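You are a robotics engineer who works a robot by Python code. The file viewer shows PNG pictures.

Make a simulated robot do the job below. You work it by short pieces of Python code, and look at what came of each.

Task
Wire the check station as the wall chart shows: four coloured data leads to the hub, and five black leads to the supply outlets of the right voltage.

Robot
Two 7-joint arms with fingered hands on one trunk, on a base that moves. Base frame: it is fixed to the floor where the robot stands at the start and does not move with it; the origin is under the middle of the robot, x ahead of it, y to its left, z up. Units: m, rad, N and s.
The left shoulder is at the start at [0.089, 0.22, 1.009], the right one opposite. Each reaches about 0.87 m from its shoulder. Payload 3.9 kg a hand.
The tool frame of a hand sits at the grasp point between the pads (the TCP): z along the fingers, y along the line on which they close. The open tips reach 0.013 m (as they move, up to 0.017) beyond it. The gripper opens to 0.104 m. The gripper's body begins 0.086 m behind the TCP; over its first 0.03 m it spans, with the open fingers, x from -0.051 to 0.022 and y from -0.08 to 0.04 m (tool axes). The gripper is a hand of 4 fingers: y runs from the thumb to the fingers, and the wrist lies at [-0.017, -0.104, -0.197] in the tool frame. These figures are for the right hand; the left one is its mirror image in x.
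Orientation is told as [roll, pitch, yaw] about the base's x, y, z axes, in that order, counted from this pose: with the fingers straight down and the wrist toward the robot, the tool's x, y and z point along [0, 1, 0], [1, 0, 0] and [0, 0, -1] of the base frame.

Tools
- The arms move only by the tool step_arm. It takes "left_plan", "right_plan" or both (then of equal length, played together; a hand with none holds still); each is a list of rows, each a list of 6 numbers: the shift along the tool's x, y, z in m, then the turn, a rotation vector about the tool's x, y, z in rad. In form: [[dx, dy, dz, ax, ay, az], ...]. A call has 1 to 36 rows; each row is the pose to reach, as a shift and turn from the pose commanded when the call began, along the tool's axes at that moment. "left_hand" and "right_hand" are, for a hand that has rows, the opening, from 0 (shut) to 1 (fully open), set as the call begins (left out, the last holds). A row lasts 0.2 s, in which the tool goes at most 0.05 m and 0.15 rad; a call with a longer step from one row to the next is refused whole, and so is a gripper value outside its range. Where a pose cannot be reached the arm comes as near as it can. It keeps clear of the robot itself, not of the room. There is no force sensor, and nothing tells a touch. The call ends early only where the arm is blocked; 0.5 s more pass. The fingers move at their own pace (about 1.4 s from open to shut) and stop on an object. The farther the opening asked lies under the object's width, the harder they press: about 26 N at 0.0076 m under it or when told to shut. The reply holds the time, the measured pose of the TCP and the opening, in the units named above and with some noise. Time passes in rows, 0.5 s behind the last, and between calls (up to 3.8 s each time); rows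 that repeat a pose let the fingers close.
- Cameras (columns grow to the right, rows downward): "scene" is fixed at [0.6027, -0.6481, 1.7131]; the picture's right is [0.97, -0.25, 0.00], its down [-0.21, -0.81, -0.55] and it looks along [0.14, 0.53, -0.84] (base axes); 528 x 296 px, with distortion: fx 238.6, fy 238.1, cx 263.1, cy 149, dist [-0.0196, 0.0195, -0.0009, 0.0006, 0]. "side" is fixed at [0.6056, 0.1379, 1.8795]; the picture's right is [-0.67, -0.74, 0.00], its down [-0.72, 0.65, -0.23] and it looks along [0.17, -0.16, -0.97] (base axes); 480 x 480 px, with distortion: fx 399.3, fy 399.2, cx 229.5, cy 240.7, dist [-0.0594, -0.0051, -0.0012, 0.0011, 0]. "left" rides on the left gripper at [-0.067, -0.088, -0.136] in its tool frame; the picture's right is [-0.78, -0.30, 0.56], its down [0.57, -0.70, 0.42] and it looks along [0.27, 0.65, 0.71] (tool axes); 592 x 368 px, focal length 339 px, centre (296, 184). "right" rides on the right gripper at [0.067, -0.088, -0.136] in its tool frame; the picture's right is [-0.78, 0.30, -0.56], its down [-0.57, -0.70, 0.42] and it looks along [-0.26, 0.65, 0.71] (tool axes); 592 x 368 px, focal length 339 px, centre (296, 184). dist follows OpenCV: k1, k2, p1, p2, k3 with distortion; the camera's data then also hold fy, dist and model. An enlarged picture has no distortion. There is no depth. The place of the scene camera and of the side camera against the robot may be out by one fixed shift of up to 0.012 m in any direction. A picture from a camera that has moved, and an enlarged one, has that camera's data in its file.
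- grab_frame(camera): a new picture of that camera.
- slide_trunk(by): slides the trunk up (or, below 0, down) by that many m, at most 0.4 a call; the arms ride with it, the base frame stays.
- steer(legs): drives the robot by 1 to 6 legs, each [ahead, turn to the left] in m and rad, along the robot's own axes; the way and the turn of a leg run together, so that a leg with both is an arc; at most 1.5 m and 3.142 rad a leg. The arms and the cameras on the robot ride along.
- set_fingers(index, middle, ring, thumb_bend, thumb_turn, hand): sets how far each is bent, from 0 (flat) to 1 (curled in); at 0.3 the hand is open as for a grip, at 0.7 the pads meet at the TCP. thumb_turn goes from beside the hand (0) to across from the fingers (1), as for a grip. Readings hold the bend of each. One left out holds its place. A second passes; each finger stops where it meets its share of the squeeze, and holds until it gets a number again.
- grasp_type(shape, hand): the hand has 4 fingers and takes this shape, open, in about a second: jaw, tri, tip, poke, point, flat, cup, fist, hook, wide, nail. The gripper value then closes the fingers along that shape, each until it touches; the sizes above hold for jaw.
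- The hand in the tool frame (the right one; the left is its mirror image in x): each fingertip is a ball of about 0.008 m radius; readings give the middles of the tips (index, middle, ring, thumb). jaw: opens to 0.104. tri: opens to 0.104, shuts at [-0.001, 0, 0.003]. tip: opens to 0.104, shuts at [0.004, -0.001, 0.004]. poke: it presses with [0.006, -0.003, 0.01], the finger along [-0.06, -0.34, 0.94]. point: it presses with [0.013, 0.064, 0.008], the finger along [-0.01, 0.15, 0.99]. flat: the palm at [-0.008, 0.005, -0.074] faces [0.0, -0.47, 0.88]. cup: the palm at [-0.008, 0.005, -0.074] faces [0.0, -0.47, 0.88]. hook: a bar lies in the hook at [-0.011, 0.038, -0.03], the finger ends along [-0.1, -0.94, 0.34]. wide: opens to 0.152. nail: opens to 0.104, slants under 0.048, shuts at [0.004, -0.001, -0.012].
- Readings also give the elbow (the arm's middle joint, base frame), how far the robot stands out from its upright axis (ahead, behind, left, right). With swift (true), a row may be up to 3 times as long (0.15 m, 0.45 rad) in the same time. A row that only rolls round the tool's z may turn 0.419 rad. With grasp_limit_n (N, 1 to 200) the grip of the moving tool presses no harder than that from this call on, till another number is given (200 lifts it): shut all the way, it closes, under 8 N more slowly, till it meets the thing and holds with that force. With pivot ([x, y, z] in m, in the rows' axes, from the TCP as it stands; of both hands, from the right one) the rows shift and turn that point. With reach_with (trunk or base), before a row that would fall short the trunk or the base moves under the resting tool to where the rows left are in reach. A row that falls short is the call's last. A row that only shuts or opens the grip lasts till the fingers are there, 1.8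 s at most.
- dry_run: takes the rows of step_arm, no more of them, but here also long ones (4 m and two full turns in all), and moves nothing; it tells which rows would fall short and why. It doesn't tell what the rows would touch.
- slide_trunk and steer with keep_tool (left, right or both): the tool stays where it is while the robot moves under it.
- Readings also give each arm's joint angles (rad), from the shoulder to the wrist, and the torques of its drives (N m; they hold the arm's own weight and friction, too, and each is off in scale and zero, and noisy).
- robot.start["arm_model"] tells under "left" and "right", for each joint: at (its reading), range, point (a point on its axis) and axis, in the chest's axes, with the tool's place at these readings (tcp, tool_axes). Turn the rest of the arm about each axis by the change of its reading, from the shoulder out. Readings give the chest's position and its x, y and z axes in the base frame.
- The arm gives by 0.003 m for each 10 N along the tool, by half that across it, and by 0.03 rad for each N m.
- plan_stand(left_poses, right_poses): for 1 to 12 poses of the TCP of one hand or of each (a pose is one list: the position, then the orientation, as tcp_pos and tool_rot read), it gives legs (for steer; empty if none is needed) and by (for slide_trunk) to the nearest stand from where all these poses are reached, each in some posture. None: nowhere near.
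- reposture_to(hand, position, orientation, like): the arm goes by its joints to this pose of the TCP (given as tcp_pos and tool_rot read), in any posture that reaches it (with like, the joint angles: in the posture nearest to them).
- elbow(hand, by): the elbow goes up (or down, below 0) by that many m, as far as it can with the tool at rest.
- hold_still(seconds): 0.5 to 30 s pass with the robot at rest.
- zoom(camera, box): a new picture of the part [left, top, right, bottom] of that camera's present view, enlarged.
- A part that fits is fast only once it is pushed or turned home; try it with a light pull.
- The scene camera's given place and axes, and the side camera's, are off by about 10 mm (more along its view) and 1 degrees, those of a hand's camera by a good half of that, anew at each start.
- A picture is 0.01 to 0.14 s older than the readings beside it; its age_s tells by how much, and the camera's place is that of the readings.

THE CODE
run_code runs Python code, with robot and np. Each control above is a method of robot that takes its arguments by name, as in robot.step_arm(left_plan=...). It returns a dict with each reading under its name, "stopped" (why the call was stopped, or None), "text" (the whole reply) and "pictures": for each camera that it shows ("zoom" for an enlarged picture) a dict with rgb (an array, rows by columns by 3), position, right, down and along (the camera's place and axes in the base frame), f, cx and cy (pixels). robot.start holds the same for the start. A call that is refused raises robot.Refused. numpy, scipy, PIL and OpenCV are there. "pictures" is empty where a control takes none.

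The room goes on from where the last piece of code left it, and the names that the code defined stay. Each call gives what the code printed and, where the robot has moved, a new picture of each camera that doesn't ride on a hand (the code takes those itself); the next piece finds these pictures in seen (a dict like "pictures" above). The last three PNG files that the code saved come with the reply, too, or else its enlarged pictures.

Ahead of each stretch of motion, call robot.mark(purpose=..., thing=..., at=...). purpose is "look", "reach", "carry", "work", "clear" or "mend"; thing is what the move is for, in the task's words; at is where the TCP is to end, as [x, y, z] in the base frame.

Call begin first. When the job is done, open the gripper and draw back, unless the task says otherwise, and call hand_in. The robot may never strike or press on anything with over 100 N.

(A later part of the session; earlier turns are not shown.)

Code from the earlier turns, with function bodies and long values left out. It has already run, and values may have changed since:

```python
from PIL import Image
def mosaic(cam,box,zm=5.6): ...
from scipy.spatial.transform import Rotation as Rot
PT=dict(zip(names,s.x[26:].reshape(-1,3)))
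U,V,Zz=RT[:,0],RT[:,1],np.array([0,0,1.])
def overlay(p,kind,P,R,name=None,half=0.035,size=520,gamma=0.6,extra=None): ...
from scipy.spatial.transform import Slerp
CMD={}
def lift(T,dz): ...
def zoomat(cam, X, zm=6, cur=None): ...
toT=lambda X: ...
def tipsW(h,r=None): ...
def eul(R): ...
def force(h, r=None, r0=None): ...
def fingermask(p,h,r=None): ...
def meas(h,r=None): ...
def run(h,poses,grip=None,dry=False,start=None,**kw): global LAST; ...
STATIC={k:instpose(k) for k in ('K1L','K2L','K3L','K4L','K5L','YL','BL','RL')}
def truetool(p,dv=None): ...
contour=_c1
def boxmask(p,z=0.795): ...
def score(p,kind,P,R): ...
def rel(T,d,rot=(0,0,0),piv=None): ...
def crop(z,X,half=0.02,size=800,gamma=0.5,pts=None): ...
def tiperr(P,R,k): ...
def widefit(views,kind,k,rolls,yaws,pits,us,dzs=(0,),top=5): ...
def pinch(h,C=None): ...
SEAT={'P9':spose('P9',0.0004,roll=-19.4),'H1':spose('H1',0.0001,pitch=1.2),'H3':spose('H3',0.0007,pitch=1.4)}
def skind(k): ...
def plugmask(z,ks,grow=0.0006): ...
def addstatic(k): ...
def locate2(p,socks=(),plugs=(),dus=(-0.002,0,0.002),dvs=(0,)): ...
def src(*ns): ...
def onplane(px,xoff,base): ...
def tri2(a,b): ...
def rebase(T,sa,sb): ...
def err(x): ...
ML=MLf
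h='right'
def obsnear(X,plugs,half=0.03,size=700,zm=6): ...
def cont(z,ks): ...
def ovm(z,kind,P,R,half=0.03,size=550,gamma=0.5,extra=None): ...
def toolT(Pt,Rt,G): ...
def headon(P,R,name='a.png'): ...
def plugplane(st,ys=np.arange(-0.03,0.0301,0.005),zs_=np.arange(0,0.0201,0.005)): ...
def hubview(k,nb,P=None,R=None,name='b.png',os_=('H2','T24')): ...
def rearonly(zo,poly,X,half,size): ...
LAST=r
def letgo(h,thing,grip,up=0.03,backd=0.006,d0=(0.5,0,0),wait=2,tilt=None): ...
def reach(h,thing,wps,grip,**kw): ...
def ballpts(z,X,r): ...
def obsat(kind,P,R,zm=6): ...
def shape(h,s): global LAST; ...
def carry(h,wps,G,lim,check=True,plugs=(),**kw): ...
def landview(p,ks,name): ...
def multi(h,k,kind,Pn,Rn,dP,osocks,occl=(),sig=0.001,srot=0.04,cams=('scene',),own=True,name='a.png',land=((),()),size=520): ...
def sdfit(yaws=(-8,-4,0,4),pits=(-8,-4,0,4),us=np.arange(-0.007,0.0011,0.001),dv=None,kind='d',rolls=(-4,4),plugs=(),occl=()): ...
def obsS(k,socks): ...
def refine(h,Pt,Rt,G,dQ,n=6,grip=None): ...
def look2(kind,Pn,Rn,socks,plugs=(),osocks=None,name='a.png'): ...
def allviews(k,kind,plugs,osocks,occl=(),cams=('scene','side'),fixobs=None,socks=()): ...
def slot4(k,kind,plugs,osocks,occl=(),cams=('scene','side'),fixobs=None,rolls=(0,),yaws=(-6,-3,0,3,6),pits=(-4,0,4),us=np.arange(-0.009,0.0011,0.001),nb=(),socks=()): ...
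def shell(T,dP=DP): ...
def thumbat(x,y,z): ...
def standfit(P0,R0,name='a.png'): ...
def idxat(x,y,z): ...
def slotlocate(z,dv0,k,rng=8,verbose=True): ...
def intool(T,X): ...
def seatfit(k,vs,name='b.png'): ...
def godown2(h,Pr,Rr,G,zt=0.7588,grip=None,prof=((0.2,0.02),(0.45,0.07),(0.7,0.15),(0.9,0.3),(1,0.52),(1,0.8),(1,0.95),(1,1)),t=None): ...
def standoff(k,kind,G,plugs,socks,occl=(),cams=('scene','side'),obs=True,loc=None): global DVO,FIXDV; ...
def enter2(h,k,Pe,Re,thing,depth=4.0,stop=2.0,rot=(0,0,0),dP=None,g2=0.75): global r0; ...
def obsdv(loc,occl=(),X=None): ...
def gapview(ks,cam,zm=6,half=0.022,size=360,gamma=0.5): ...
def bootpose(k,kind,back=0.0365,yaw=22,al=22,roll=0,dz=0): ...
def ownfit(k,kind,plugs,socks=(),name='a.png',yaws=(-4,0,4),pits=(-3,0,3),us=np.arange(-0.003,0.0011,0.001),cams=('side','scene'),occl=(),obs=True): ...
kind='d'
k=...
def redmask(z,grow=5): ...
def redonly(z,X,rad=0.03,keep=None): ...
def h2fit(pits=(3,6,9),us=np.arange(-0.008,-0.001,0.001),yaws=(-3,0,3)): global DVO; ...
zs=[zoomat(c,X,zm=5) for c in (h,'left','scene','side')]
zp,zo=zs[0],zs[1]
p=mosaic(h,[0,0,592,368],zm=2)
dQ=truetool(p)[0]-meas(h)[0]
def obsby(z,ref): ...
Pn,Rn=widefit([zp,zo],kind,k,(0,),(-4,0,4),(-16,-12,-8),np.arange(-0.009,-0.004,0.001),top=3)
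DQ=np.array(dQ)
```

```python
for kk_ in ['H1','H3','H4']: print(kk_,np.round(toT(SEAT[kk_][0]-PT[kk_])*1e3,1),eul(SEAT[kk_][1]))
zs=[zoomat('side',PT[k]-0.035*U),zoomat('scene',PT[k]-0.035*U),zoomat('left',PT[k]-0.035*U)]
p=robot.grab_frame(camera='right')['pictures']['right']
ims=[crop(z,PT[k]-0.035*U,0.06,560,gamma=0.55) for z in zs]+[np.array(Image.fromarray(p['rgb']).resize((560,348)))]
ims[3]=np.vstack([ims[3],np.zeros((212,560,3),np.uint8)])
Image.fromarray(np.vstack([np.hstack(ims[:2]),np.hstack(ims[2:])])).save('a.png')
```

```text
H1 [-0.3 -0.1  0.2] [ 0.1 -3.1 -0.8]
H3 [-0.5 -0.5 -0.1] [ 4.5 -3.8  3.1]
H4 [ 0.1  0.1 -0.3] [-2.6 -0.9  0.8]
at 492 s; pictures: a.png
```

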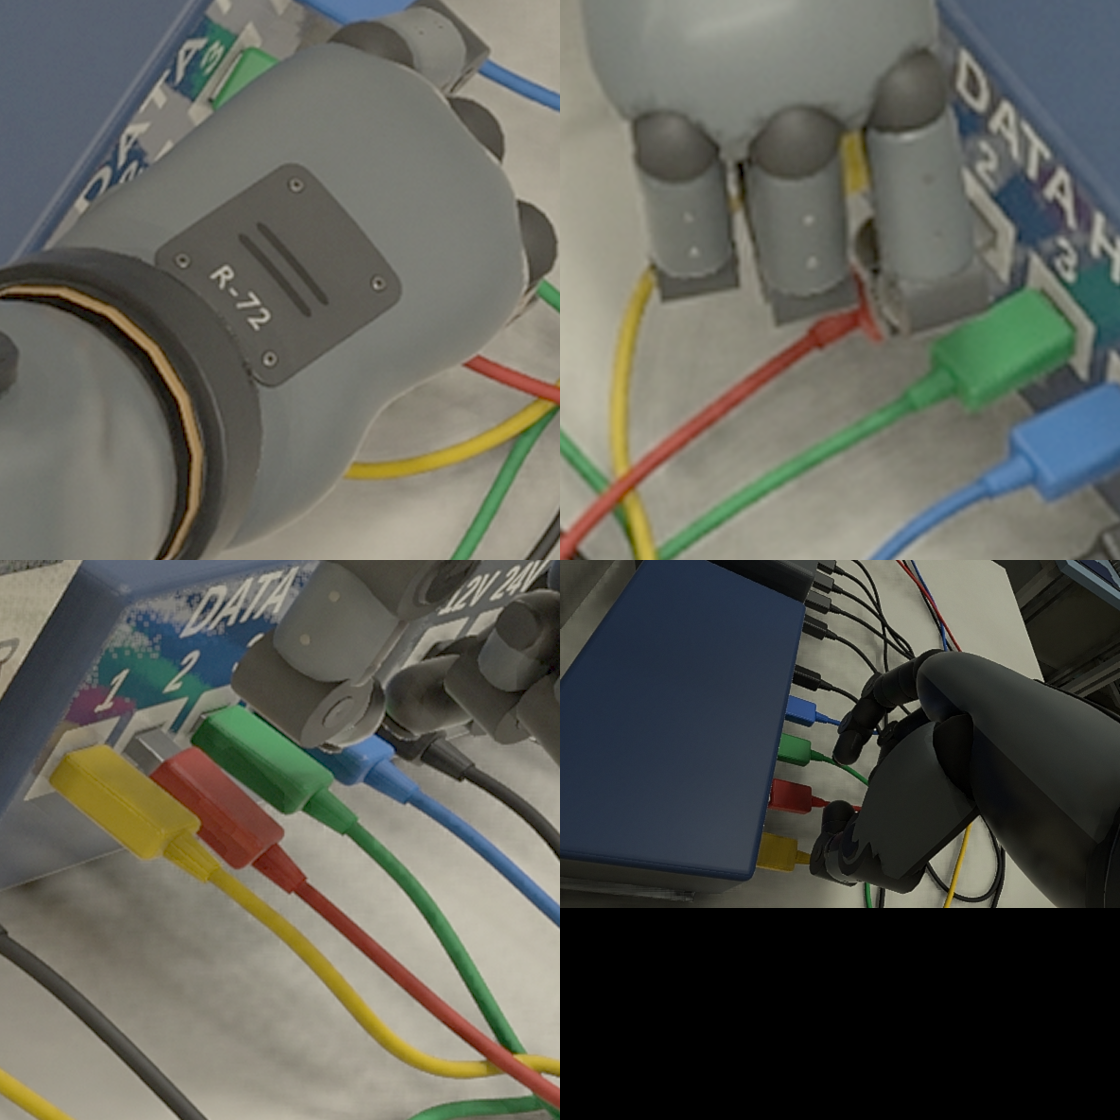

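```python
thing='red data lead (hub end)'
T=bootpose(k,'d',back=0.040,yaw=23,al=22,dz=0.0005)
robot.mark(purpose='mend',thing=thing,at=[float(x) for x in T[0]])
shape(h,'tip'); r0=LAST
print(np.round(toT(tipsW(h)+dQ-PT[k])*1e3,1))
Tm=meas(h); Te=lift(T,0.0125)
prof=((0.15,0.0),(0.35,0.02),(0.55,0.06),(0.75,0.14),(0.9,0.28),(1,0.5),(1,0.8),(1,1))
ps=[(Tm[0]+(Te[0]-Tm[0])*np.array([a,a,b]),Slerp([0,1],Rot.from_matrix([Tm[1],Te[1]]))(a).as_matrix()) for a,b in prof]
r=run(h,ps,grip=0.15)
print(force(h,r,r0),LAST[h+'_fingertips'])
Pn,Rn=SEAT[k]
dQ=look2('d',Pn,Rn,[],plugs=['H1','H3','H4','H5'])
print(room(h,dP=dQ,plugs=['H1','H3','H2']))
```

```text
None tip 0.0948
[[-46.  -55.6  15.6]
 [-57.7   5.2  65.8]
 [-75.6  15.1  71.7]
 [-24.7  56.7  24. ]]
[right] rows 8 stopped None t 494.8 err(uvz) mm [-0.1  0.6 -0.2] rot mrad [ 2. -4.  3.] w 0.0158 q [ 0.04  0.47  0.    1.58 -0.11 -1.78  2.47]
[-1.7 -0.7 -1.4] [[0.0079, 0.0135, 0.0037], [-0.0107, -0.003, -0.0459], [-0.0298, -0.0077, -0.0539], [-0.001, -0.0154, 0.0027]]
Traceback (most recent call last):
  File "code368", line 12, in <module>
    dQ=look2('d',Pn,Rn,[],plugs=['H1','H3','H4','H5'])
  File "code297", line 9, in look2
    p=mosaic(h,[0,0,592,368],zm=2); fingermask(p,h); locate2(p,socks,list(plugs),dus=np.arange(-0.003,0.0031,0.001),dvs=np.arange(-0.003,0.0031,0.001)); dQ=truetool(p)[0]-meas(h)[0]
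                                                     ~~~~~~~^^^^^^^^^^^^^^^^^^^^^^^^^^^^^^^^^^^^^^^^^^^^^^^^^^^^^^^^^^^^^^^^^^^^^^^^^^^^^^^^^^^^^^^^^^^
KeyError: 'H1'
at 495 s; pictures: scene, side, 3656_zoom.png, 3657_zoom.png, 3658_zoom.png
```

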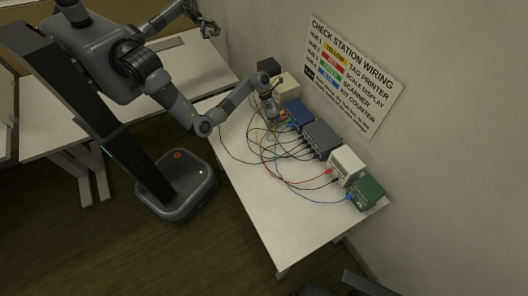

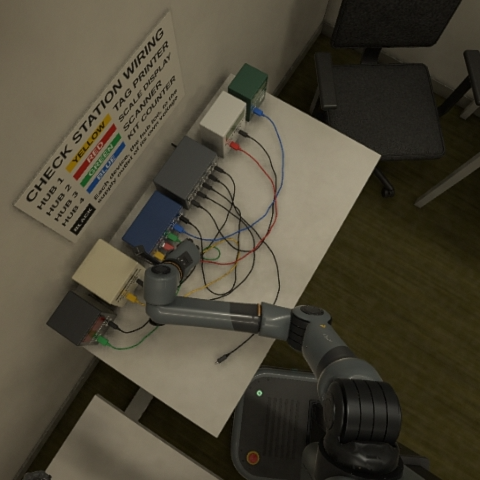

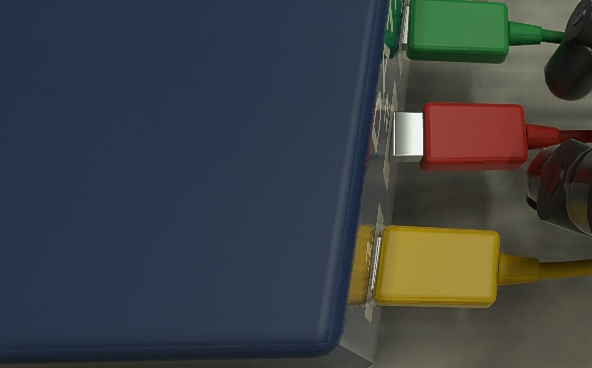

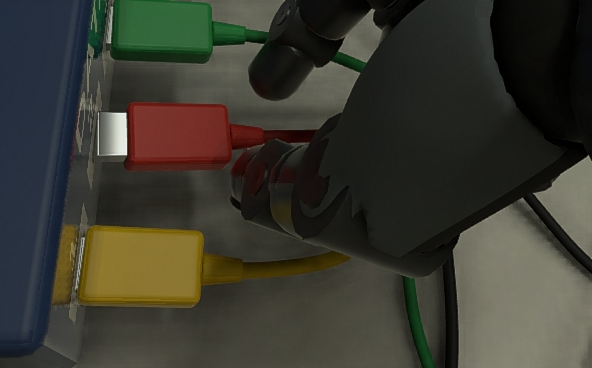

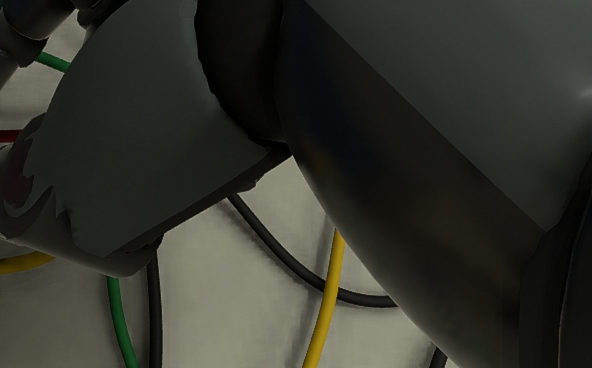

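```python
print([s for s in STATIC])
dQ=look2('d',Pn,Rn,[],plugs=['D_H1','D_H3','D_H4','K_H5'])
print(room(h,dP=dQ,plugs=['H1','H3','H2']))
```

```text
['K_P9', 'D_H1', 'K_P18', 'K_P5', 'K_P24', 'D_DD', 'K_D12', 'D_CD', 'GL', 'K1L', 'K2L', 'BL', 'K3L', 'K4L', 'K5L', 'RL', 'K_P12', 'D_H4', 'D_H3', 'K_H5', 'D_SD', 'K_S9', 'D_TD', 'K_T24']
 locate2 score 559 dv [ 0.5  2.7 -0.4 -3.2 -2.7 -1.9] sd at plug [0.09 0.08 0.28] start [1. 1.]
dP [-0.2  3.1 -1.2] tips in plug [[-41.1, -14.1, 10.9], [-35.3, 15.5, 12.3]]
['H1 t0.1 body 10.2 boot 8.4 cord 8.3', 'H3 i0.0 body 13.0 boot 7.9 cord 4.6', 'H2 i0.0 body 10.1 boot 8.5 cord 9.0', 'H2 t0.0 body 4.4 boot 7.7 cord 9.5']
at 495 s; pictures: a.png
```

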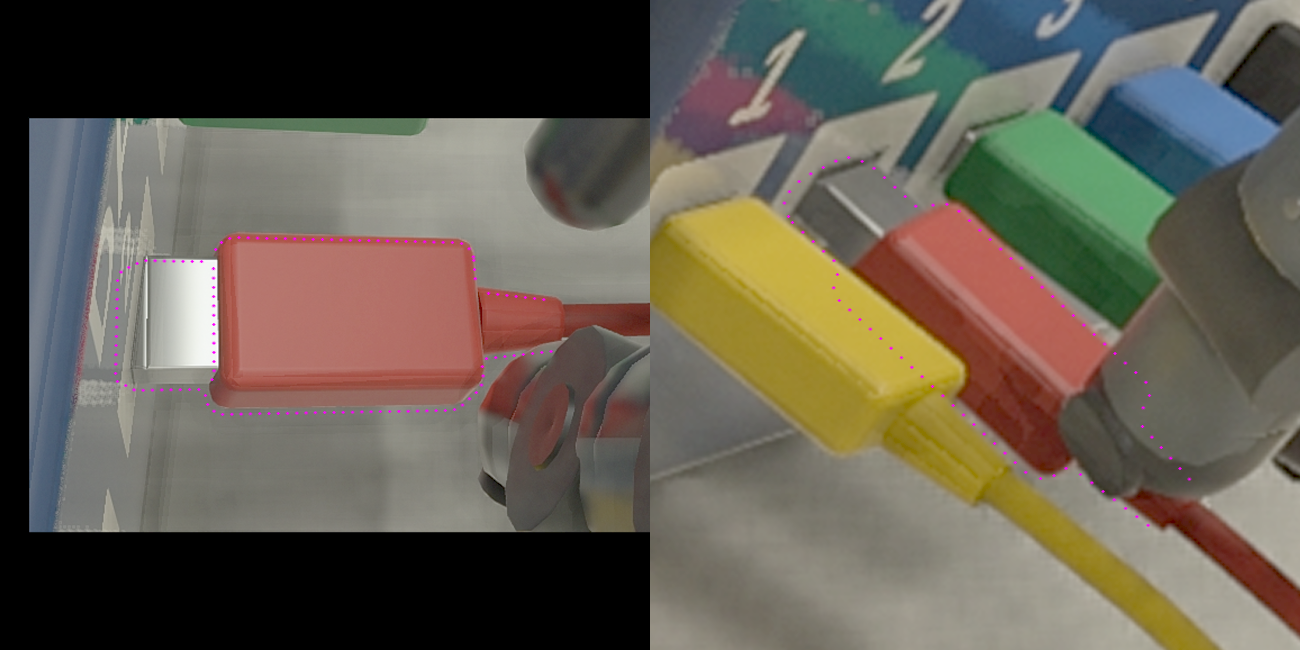

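```python
C=CMD[h]; r0=LAST
robot.mark(purpose='reach',thing=thing,at=[float(x) for x in rel(C,[3.4,0.1,-11.2])[0]])
r=run(h,[rel(C,d) for d in ([0,0,-4],[0.6,0,-8.6],[2.2,0.1,-10.9],[3.4,0.1,-11.2])],start=C)
print(force(h,r,r0))
dQ=look2('d',Pn,Rn,[],plugs=['D_H1','D_H3','D_H4','K_H5'])
print(room(h,dP=dQ,plugs=['H1','H3','H2']))
```

```text
[right] rows 4 stopped None t 495.9 err(uvz) mm [1.4 0.5 0.7] rot mrad [ 3. -5.  2.] w 0.0163 q [ 0.06  0.46 -0.01  1.54 -0.11 -1.75  2.48]
[ 2.3 -1.2 -1.5]
 locate2 score 484 dv [ 0.7  3.   0.1 -3.8 -0.7 -3.8] sd at plug [0.11 0.09 0.28] start [0. 1.]
dP [-1.   3.2 -1.6] tips in plug [[-39.7, -15.9, -1.5], [-33.3, 15.4, 0.9]]
['H1 t0.5 body 5.2 boot 2.7 cord 3.2', 'H3 i0.0 body 10.1 boot 3.0 cord -4.5', 'H2 i0.0 body 8.0 boot 6.5 cord 7.3', 'H2 t0.0 body 0.2 boot 3.9 cord 6.5']
at 496 s; pictures: scene, side, a.png
```

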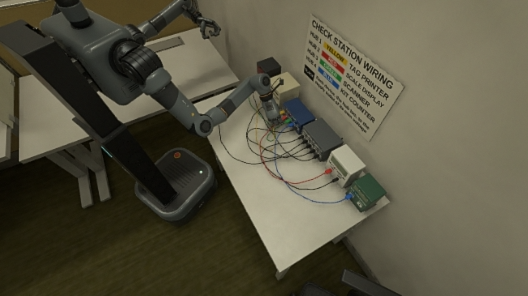

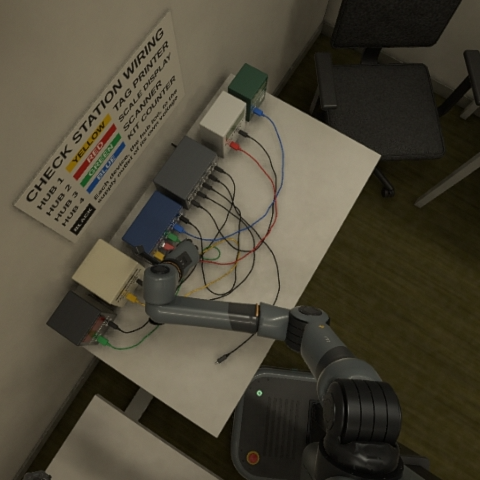

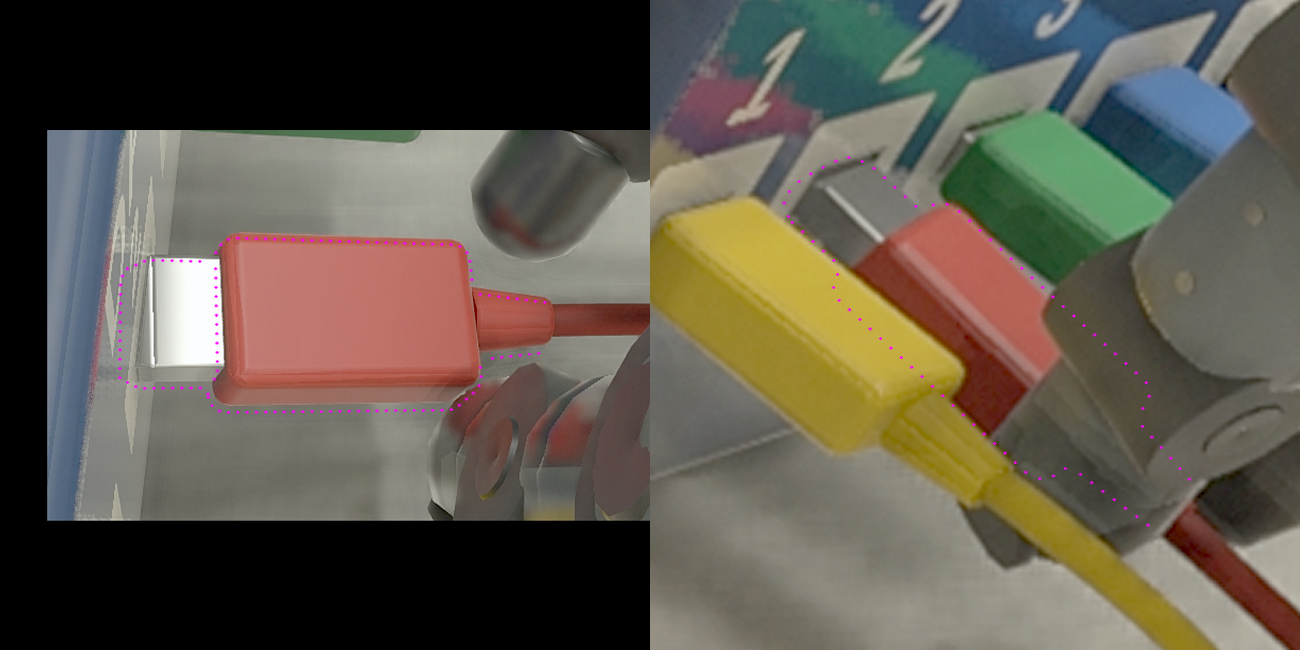

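```python
C=CMD[h]
robot.mark(purpose='reach',thing=thing,at=[float(x) for x in C[0]])
r=run(h,[C],start=C,grip=0,grasp_limit_n=12)
print(force(h,r,r0),LAST[h+'_fingertips'])
Pn2,Rn2=h2fit(pits=(-13,-10,-7),us=np.arange(-0.009,-0.004,0.001),yaws=(0,3,6,9))
print(np.round(toT(Pn2-PT[k])*1e3,1),eul(Rn2))
```

```text
[right] rows 1 stopped None t 497.0 err(uvz) mm [0.1 1.4 0.5] rot mrad [ 3. -3.  2.] w 0.0091 q [ 0.06  0.46 -0.01  1.54 -0.11 -1.75  2.48]
[ 2.3  0.  -0.3] [[0.007, 0.0068, 0.0028], [-0.0105, -0.0035, -0.0502], [-0.0294, -0.0076, -0.0579], [-0.0011, -0.0084, 0.0025]]
 locate2 score 395 dv [-0.7  2.7 -1.  -0.9  1.7 -3.4] sd at plug [0.24 0.22 0.36] start [1. 0.]
 obs 3.722158721598028 (np.float64(-3.5), np.float64(-1.5))
  cand [-9.9 -0.  -1.3] [10.9 -5.   3.2] 166 0.8 score 2.97
  cand [-7.5  0.1 -1. ] [ 0.9 -9.8  4.6] 166 0.93 score 3.10
  cand [-4.4  0.2 -0.9] [ 7.3 -6.2  3.4] 148 0.87 score 2.40
 dP [ 0.2  3.  -0.6] tip [1.3 0.8 0.5] tips in plug [[-36.3, -8.5, 0.5], [-36.5, 8.7, 0.1]] to socket [[-42.5, -11.3, -6.8], [-44.1, 5.9, -7.1]] ['H1 t0.6 body 10.6 boot 8.7 cord 8.4', 'H3 i0.2 body 11.9 boot 7.9 cord 4.4']
[-7.5  0.1 -1. ] [ 0.9 -9.8  4.6]
at 497 s; pictures: scene, side, a.png
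```

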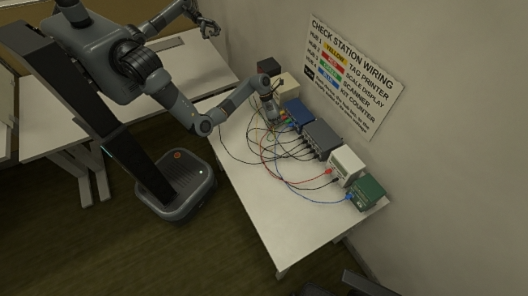

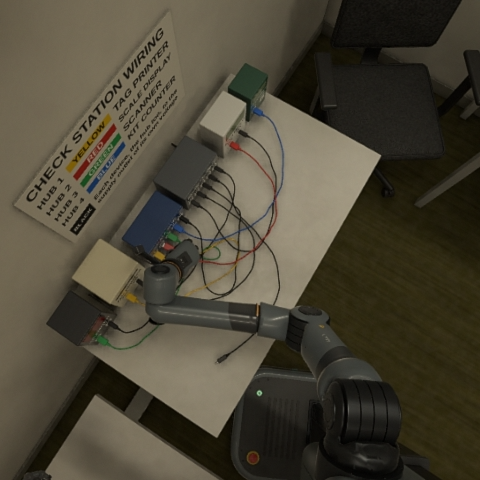

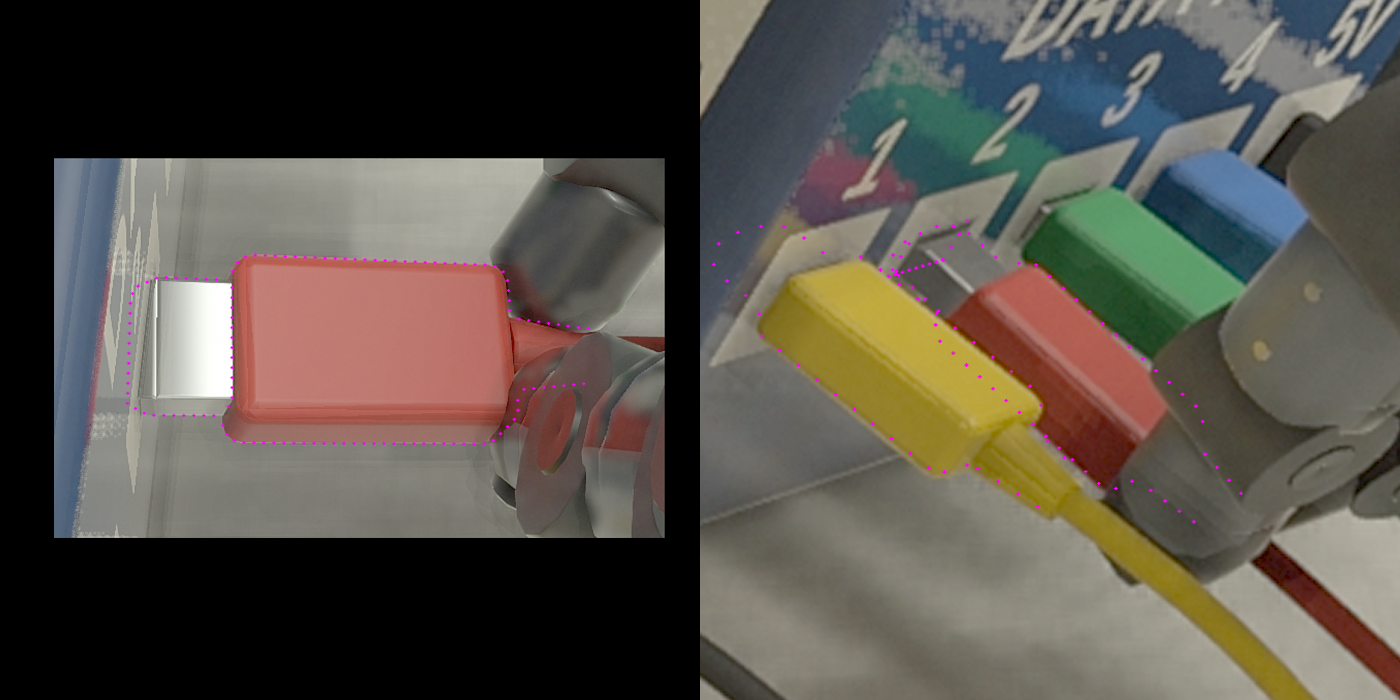

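```python
C=CMD[h]; piv=pinch(h)
robot.mark(purpose='work',thing=thing,at=[float(x) for x in rel(C,[4,2.7,7.0])[0]])
st=[([0.3,0.9,2.3],0.33),([0.6,2.0,5.2],0.72),([1.6,2.7,6.9],1),([3.4,2.7,7.0],1),([4.4,2.8,7.0],1)]
for d,f in st: print(room(h,rel(C,d,(0,6*f,-4*f),piv),dQ,plugs=['H1','H3']))
r=run(h,[rel(C,d,(0,6*f,-4*f),piv) for d,f in st],start=C)
print(force(h,r,r0),LAST[h+'_fingertips'])
Pn2,Rn2=h2fit(pits=(-5,-2,1,4),us=np.arange(-0.008,-0.001,0.001),yaws=(-3,0,3))
print(np.round(toT(Pn2-PT[k])*1e3,1),eul(Rn2))
```

```text
['H1 t0.6 body 11.0 boot 9.2 cord 8.9', 'H3 i0.1 body 12.8 boot 8.7 cord 5.1']
['H1 t0.5 body 10.1 boot 9.0 cord 9.3', 'H3 i0.2 body 13.3 boot 10.3 cord 8.0']
['H1 t0.5 body 9.0 boot 8.7 cord 9.4', 'H3 i0.3 body 13.0 boot 11.0 cord 9.7']
['H1 t0.5 body 7.7 boot 8.3 cord 9.4', 'H3 i0.3 body 11.6 boot 10.2 cord 9.6']
['H1 t0.5 body 6.9 boot 8.1 cord 9.2', 'H3 i0.3 body 10.9 boot 9.9 cord 9.6']
[right] rows 5 stopped None t 498.4 err(uvz) mm [-1.3 -0.   0.3] rot mrad [ 3.  1. -4.] w 0.0030 q [ 0.17  0.46  0.01  1.43 -0.07 -1.87  2.46]
[10.7  3.8  2. ] [[0.0071, 0.0071, 0.0045], [-0.0107, -0.0017, -0.057], [-0.0303, -0.0053, -0.0638], [-0.0013, -0.0073, 0.0013]]
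 locate2 score 338 dv [ 0.2  3.  -0.8 -0.   0.8 -1.8] sd at plug [0.09 0.24 0.39] start [0. 1.]
 obs 3.660867083810236 (np.float64(0.5), np.float64(7.0))
  cand [-5.9  0.1 -0.7] [ 0.2 -3.5  4.2] 136 1.0 score 2.58
  cand [-5.9  0.2 -0.4] [-2.5 -2.4  3.9] 143 0.99 score 2.80
  cand [-6.   0.1 -0.3] [10.2 -0.4  3.1] 138 0.94 score 2.54
 dP [-0.3  3.1 -0.6] tip [ 3.   0.8 -0.1] tips in plug [[-34.9, -8.0, -0.4], [-35.4, 8.7, 2.9]] to socket [[-40.2, -10.1, -1.9], [-41.9, 6.6, 0.6]] ['H1 t0.4 body 9.3 boot 10.2 cord 11.2', 'H3 i0.3 body 10.7 boot 9.4 cord 9.0']
[-5.9  0.2 -0.4] [-2.5 -2.4  3.9]
at 498 s; pictures: scene, side, a.png
```

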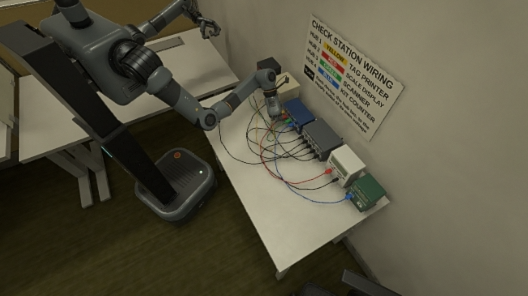

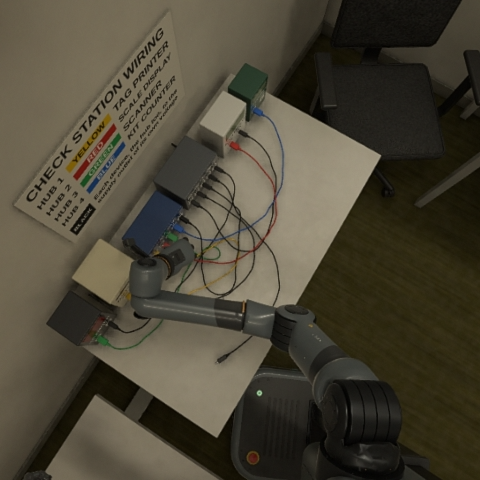

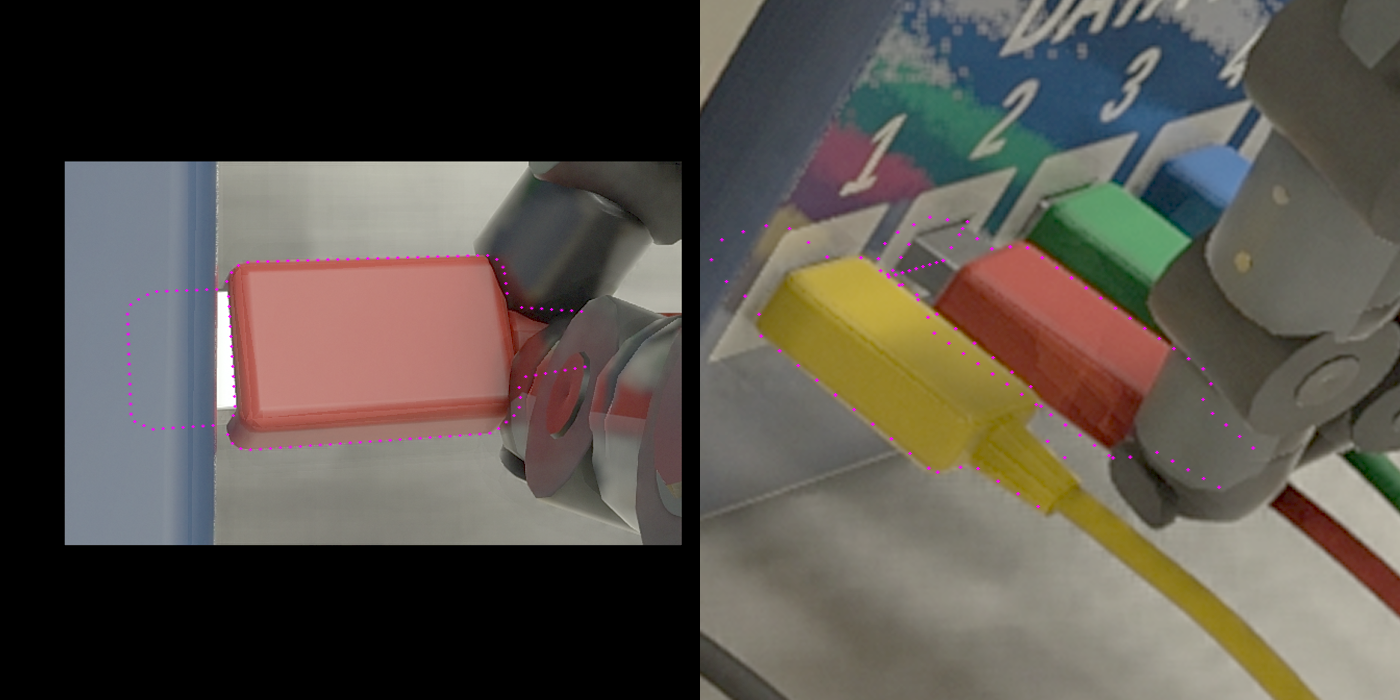

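```python
C=CMD[h]; piv=pinch(h)
robot.mark(purpose='work',thing=thing,at=[float(x) for x in rel(C,[8.5,3,0.3])[0]])
st=[([0.8,1.4,0.1],0.35),([2.6,2.5,0.2],0.7),([5.0,3.0,0.3],1),([7.2,3.0,0.3],1),([8.5,3.0,0.3],1)]
r=run(h,[rel(C,d,(-4*f,0,-2*f),piv) for d,f in st],start=C)
print(force(h,r,r0),LAST[h+'_fingertips'])
Pn2,Rn2=h2fit(pits=(-4,-1,2),us=np.arange(-0.006,0.0005,0.001),yaws=(-3,0,3))
print(np.round(toT(Pn2-PT[k])*1e3,1),eul(Rn2))
```

```text
[right] rows 5 stopped None t 499.6 err(uvz) mm [-2.9 -0.   0.5] rot mrad [  0.   6. -10.] w 0.0020 q [ 0.23  0.46 -0.03  1.34 -0.12 -1.9   2.51]
[16.2  6.4  3.1] [[0.0071, 0.0071, 0.0045], [-0.0107, -0.0017, -0.057], [-0.0303, -0.0053, -0.0638], [-0.0019, -0.0052, 0.0006]]
 locate2 score 351 dv [ 1.4  3.  -0.9  1.9 -0.5 -3.6] sd at plug [0.08 0.17 0.3 ] start [-1.  0.]
 obs 3.6526959702044715 (np.float64(0.5), np.float64(6.5))
  cand [66.8  0.  -0.1] [ 2. -1. -0.] 0 nan score 0.00
  cand [64.3  0.  -0.1] [ 2. -1. -0.] 0 nan score 0.00
  cand [61.   0.  -0.1] [ 2. -1. -0.] 0 nan score 0.00
 dP [-1.2  2.9 -0.3] tip [75.8 -0.   0. ] tips in plug [[-101.4, -7.4, 1.7], [-104.1, 8.0, 3.0]] to socket [[-34.6, -7.5, -0.5], [-37.3, 7.9, 1.3]] ['H1 t0.4 body 5.2 boot 8.3 cord 9.9', 'H3 i0.4 body 9.3 boot 11.5 cord 12.7']
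[66.8  0.  -0.1] [ 2. -1. -0.]
at 500 s; pictures: scene, side, a.png
```

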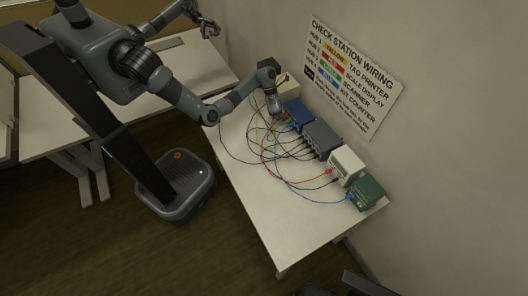

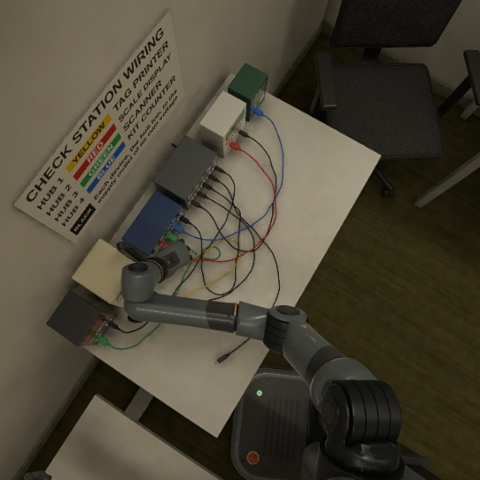

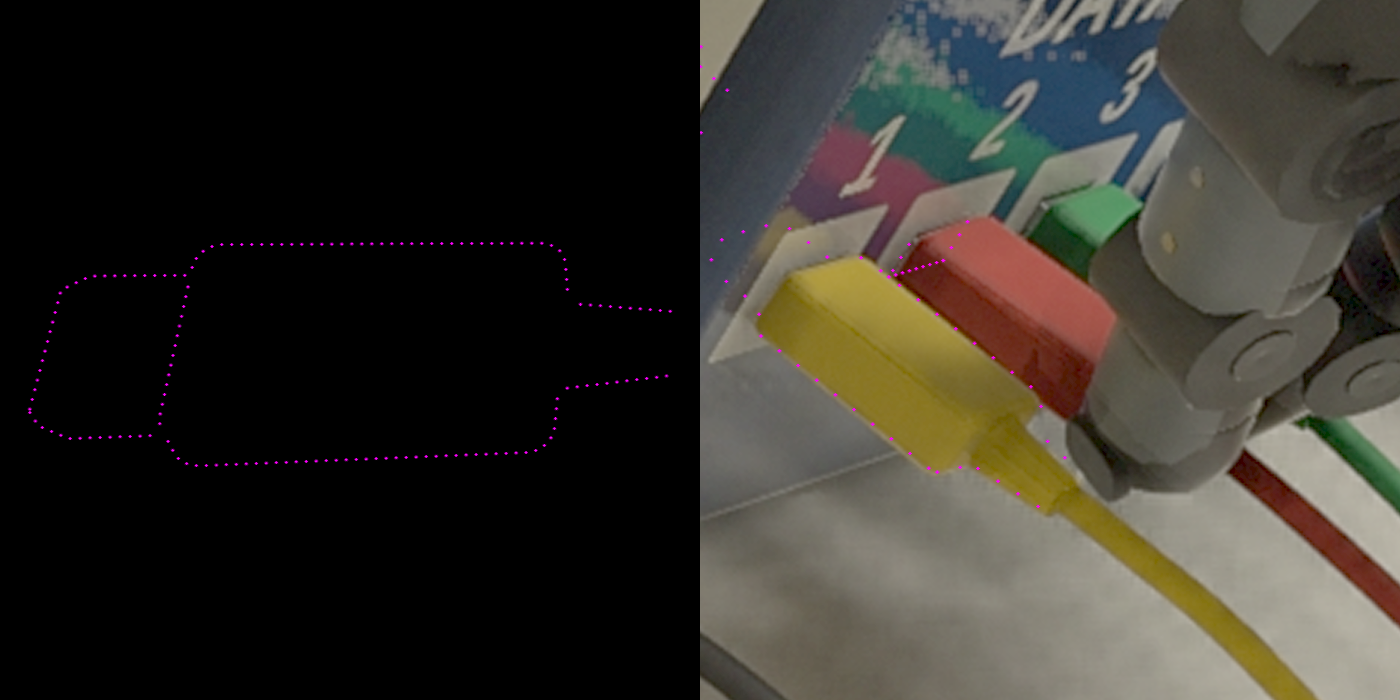

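```python
Pn2,Rn2=ownfit(k,'d',['D_H1','D_H3','D_H4','K_H5'],occl=['H1'],obs=True)
print(np.round(toT(Pn2-PT[k])*1e3,1),eul(Rn2))
```

```text
locate2 score 384 dv [ 1.5  1.6 -0.5 -2.9 -2.1 -5.5] sd at plug [0.08 0.09 0.27] start [-1. -1.]
  cand [-0.1 -0.1 -0.1] [-6.3 -2.5  1.7] 140 0.97 score 5.04
  cand [-1.  -0.2 -0.3] [-7.  -2.2  1.6] 145 0.99 score 5.07
 dP [-1.1  2.3 -0.3] tips in plug [[-33.7, -7.1, 0.3], [-35.9, 8.0, 4.0]]
[-1.  -0.2 -0.3] [-7.  -2.2  1.6]
at 500 s; pictures: a.png
```

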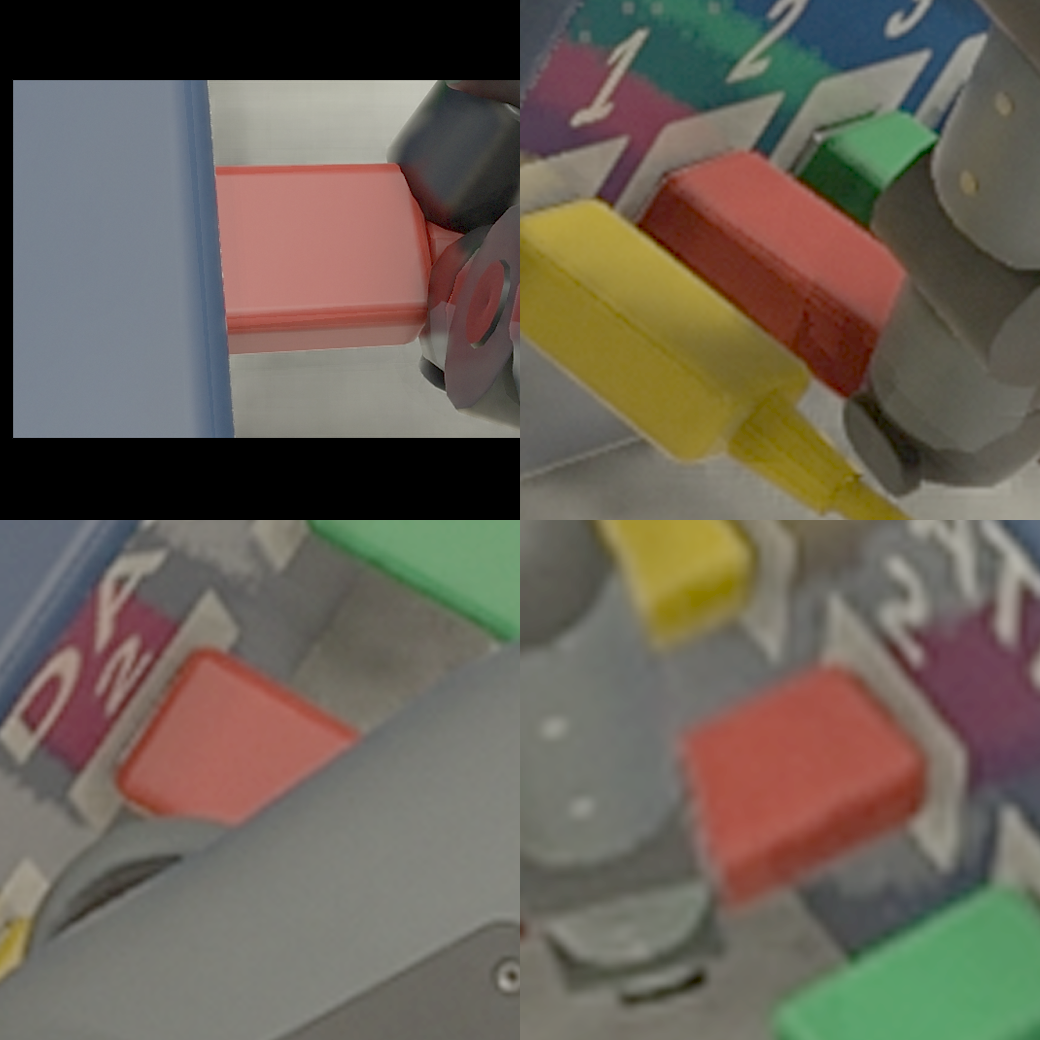

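```python
C=CMD[h]; piv=pinch(h)
robot.mark(purpose='work',thing=thing,at=[float(x) for x in rel(C,[2.6,0.9,0.0])[0]])
st=[([0.9,0.5,0.0],0.4),([2.0,0.8,0.0],0.8),([2.6,0.9,0.0],1)]
r=run(h,[rel(C,d,(2*f,0,-3*f),piv) for d,f in st],start=C,grip=0,grasp_limit_n=18)
print(force(h,r,r0),LAST[h+'_fingertips'])
Pn2,Rn2=ownfit(k,'d',['D_H1','D_H3','D_H4','K_H5'],occl=['H1'],obs=True)
print(np.round(toT(Pn2-PT[k])*1e3,1),eul(Rn2))
```

```text
[right] rows 3 stopped None t 500.7 err(uvz) mm [-5.5 -0.5  0.3] rot mrad [ -1.   3. -14.] w 0.0012 q [ 0.25  0.45  0.    1.32 -0.1  -1.91  2.53]
[19.5  7.   2.1] [[0.0071, 0.0071, 0.0045], [-0.0107, -0.0017, -0.057], [-0.0303, -0.0053, -0.0638], [-0.0021, -0.0035, 0.0011]]
 locate2 score 374 dv [ 0.6  1.6 -0.6 -2.9  0.8 -2.7] sd at plug [0.1  0.1  0.29] start [ 0. -1.]
  cand [-0.1  0.   0.1] [-8.8 -0.9  0.2] 138 0.98 score 5.06
  cand [1.6 0.1 0.2] [-8.5 -1.2  0.3] 121 0.98 score 4.81
 dP [-0.5  2.3 -0.2] tips in plug [[-34.3, -7.3, -1.5], [-36.9, 6.3, 2.3]]
[-0.1  0.   0.1] [-8.8 -0.9  0.2]
at 501 s; pictures: scene, side, a.png
```

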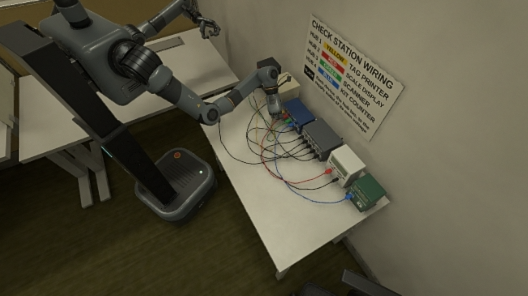

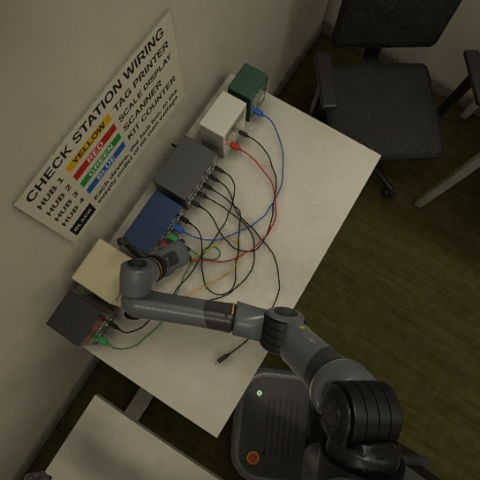

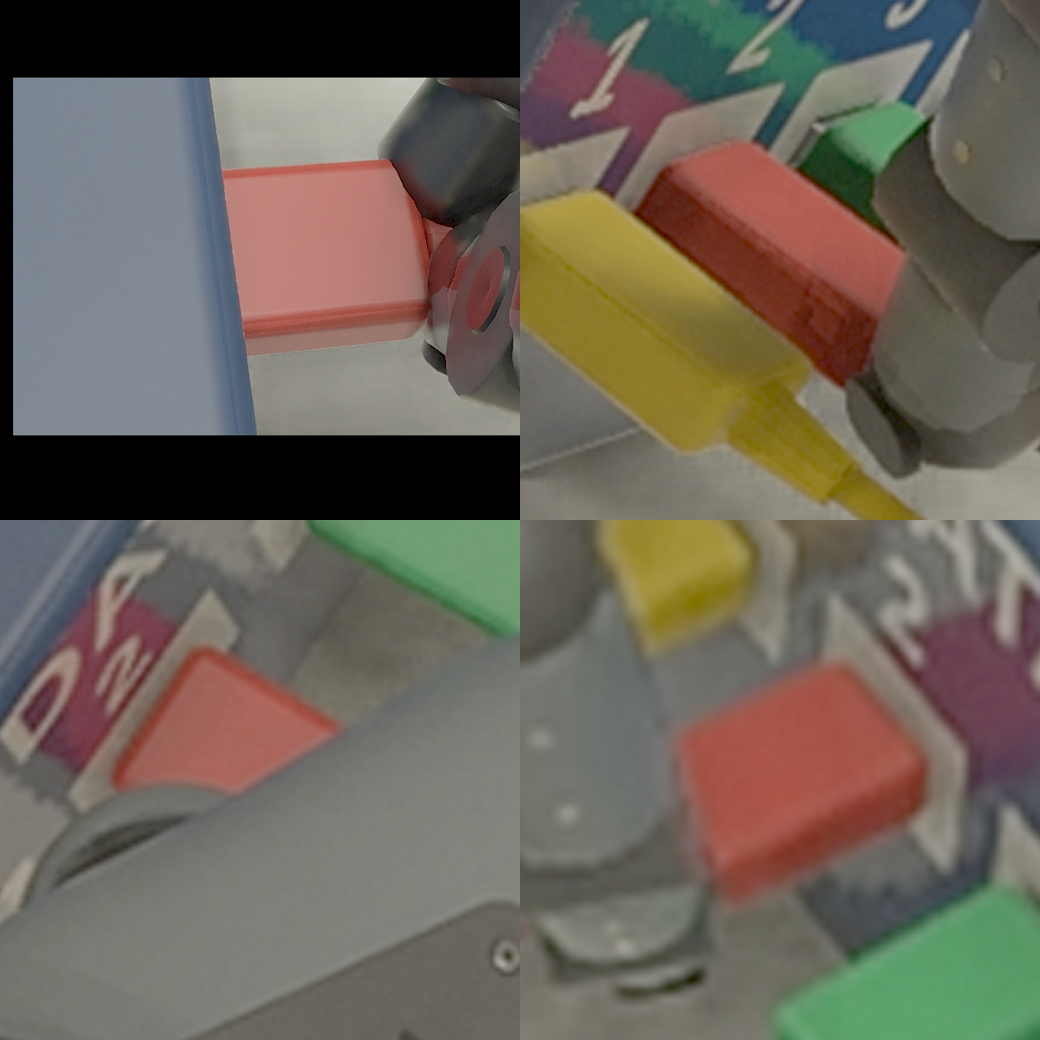

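```python
C=CMD[h]; piv=pinch(h)
robot.mark(purpose='work',thing=thing,at=[float(x) for x in rel(C,[-8.3,-1.5,-0.3])[0]])
r=run(h,[rel(C,[-8.3*f,-1.5*f,-0.3*f],(4*f,0,3*f),piv) for f in (0.4,0.8,1)],start=C)
print(force(h,r,r0),LAST[h+'_fingertips'])
Pn2,Rn2=ownfit(k,'d',['D_H1','D_H3','D_H4','K_H5'],occl=['H1'],obs=True)
print(np.round(toT(Pn2-PT[k])*1e3,1),eul(Rn2))
```

```text
[right] rows 3 stopped None t 501.8 err(uvz) mm [1.6 0.8 1.6] rot mrad [-3. -2. -8.] w 0.0009 q [ 0.2   0.45  0.04  1.4  -0.06 -1.89  2.46]
[ 3.2  6.7 -0.4] [[0.007, 0.0058, 0.0038], [-0.0107, -0.0017, -0.057], [-0.0303, -0.0053, -0.0638], [-0.0023, -0.0059, 0.0015]]
 locate2 score 366 dv [ 0.8  1.7 -0.1 -4.3  0.1 -4.1] sd at plug [0.09 0.1  0.28] start [0. 0.]
  cand [ 0.2  0.1 -0.1] [-4.9 -0.9 -0.5] 124 0.98 score 4.13
  cand [-0.2  0.1 -0.2] [-4.2 -1.4 -0.4] 132 0.95 score 4.13
 dP [-0.9  2.5 -0.6] tips in plug [[-35.3, -6.9, 0.2], [-38.2, 7.7, 3.1]]
[ 0.2  0.1 -0.1] [-4.9 -0.9 -0.5]
at 502 s; pictures: scene, side, a.png
```

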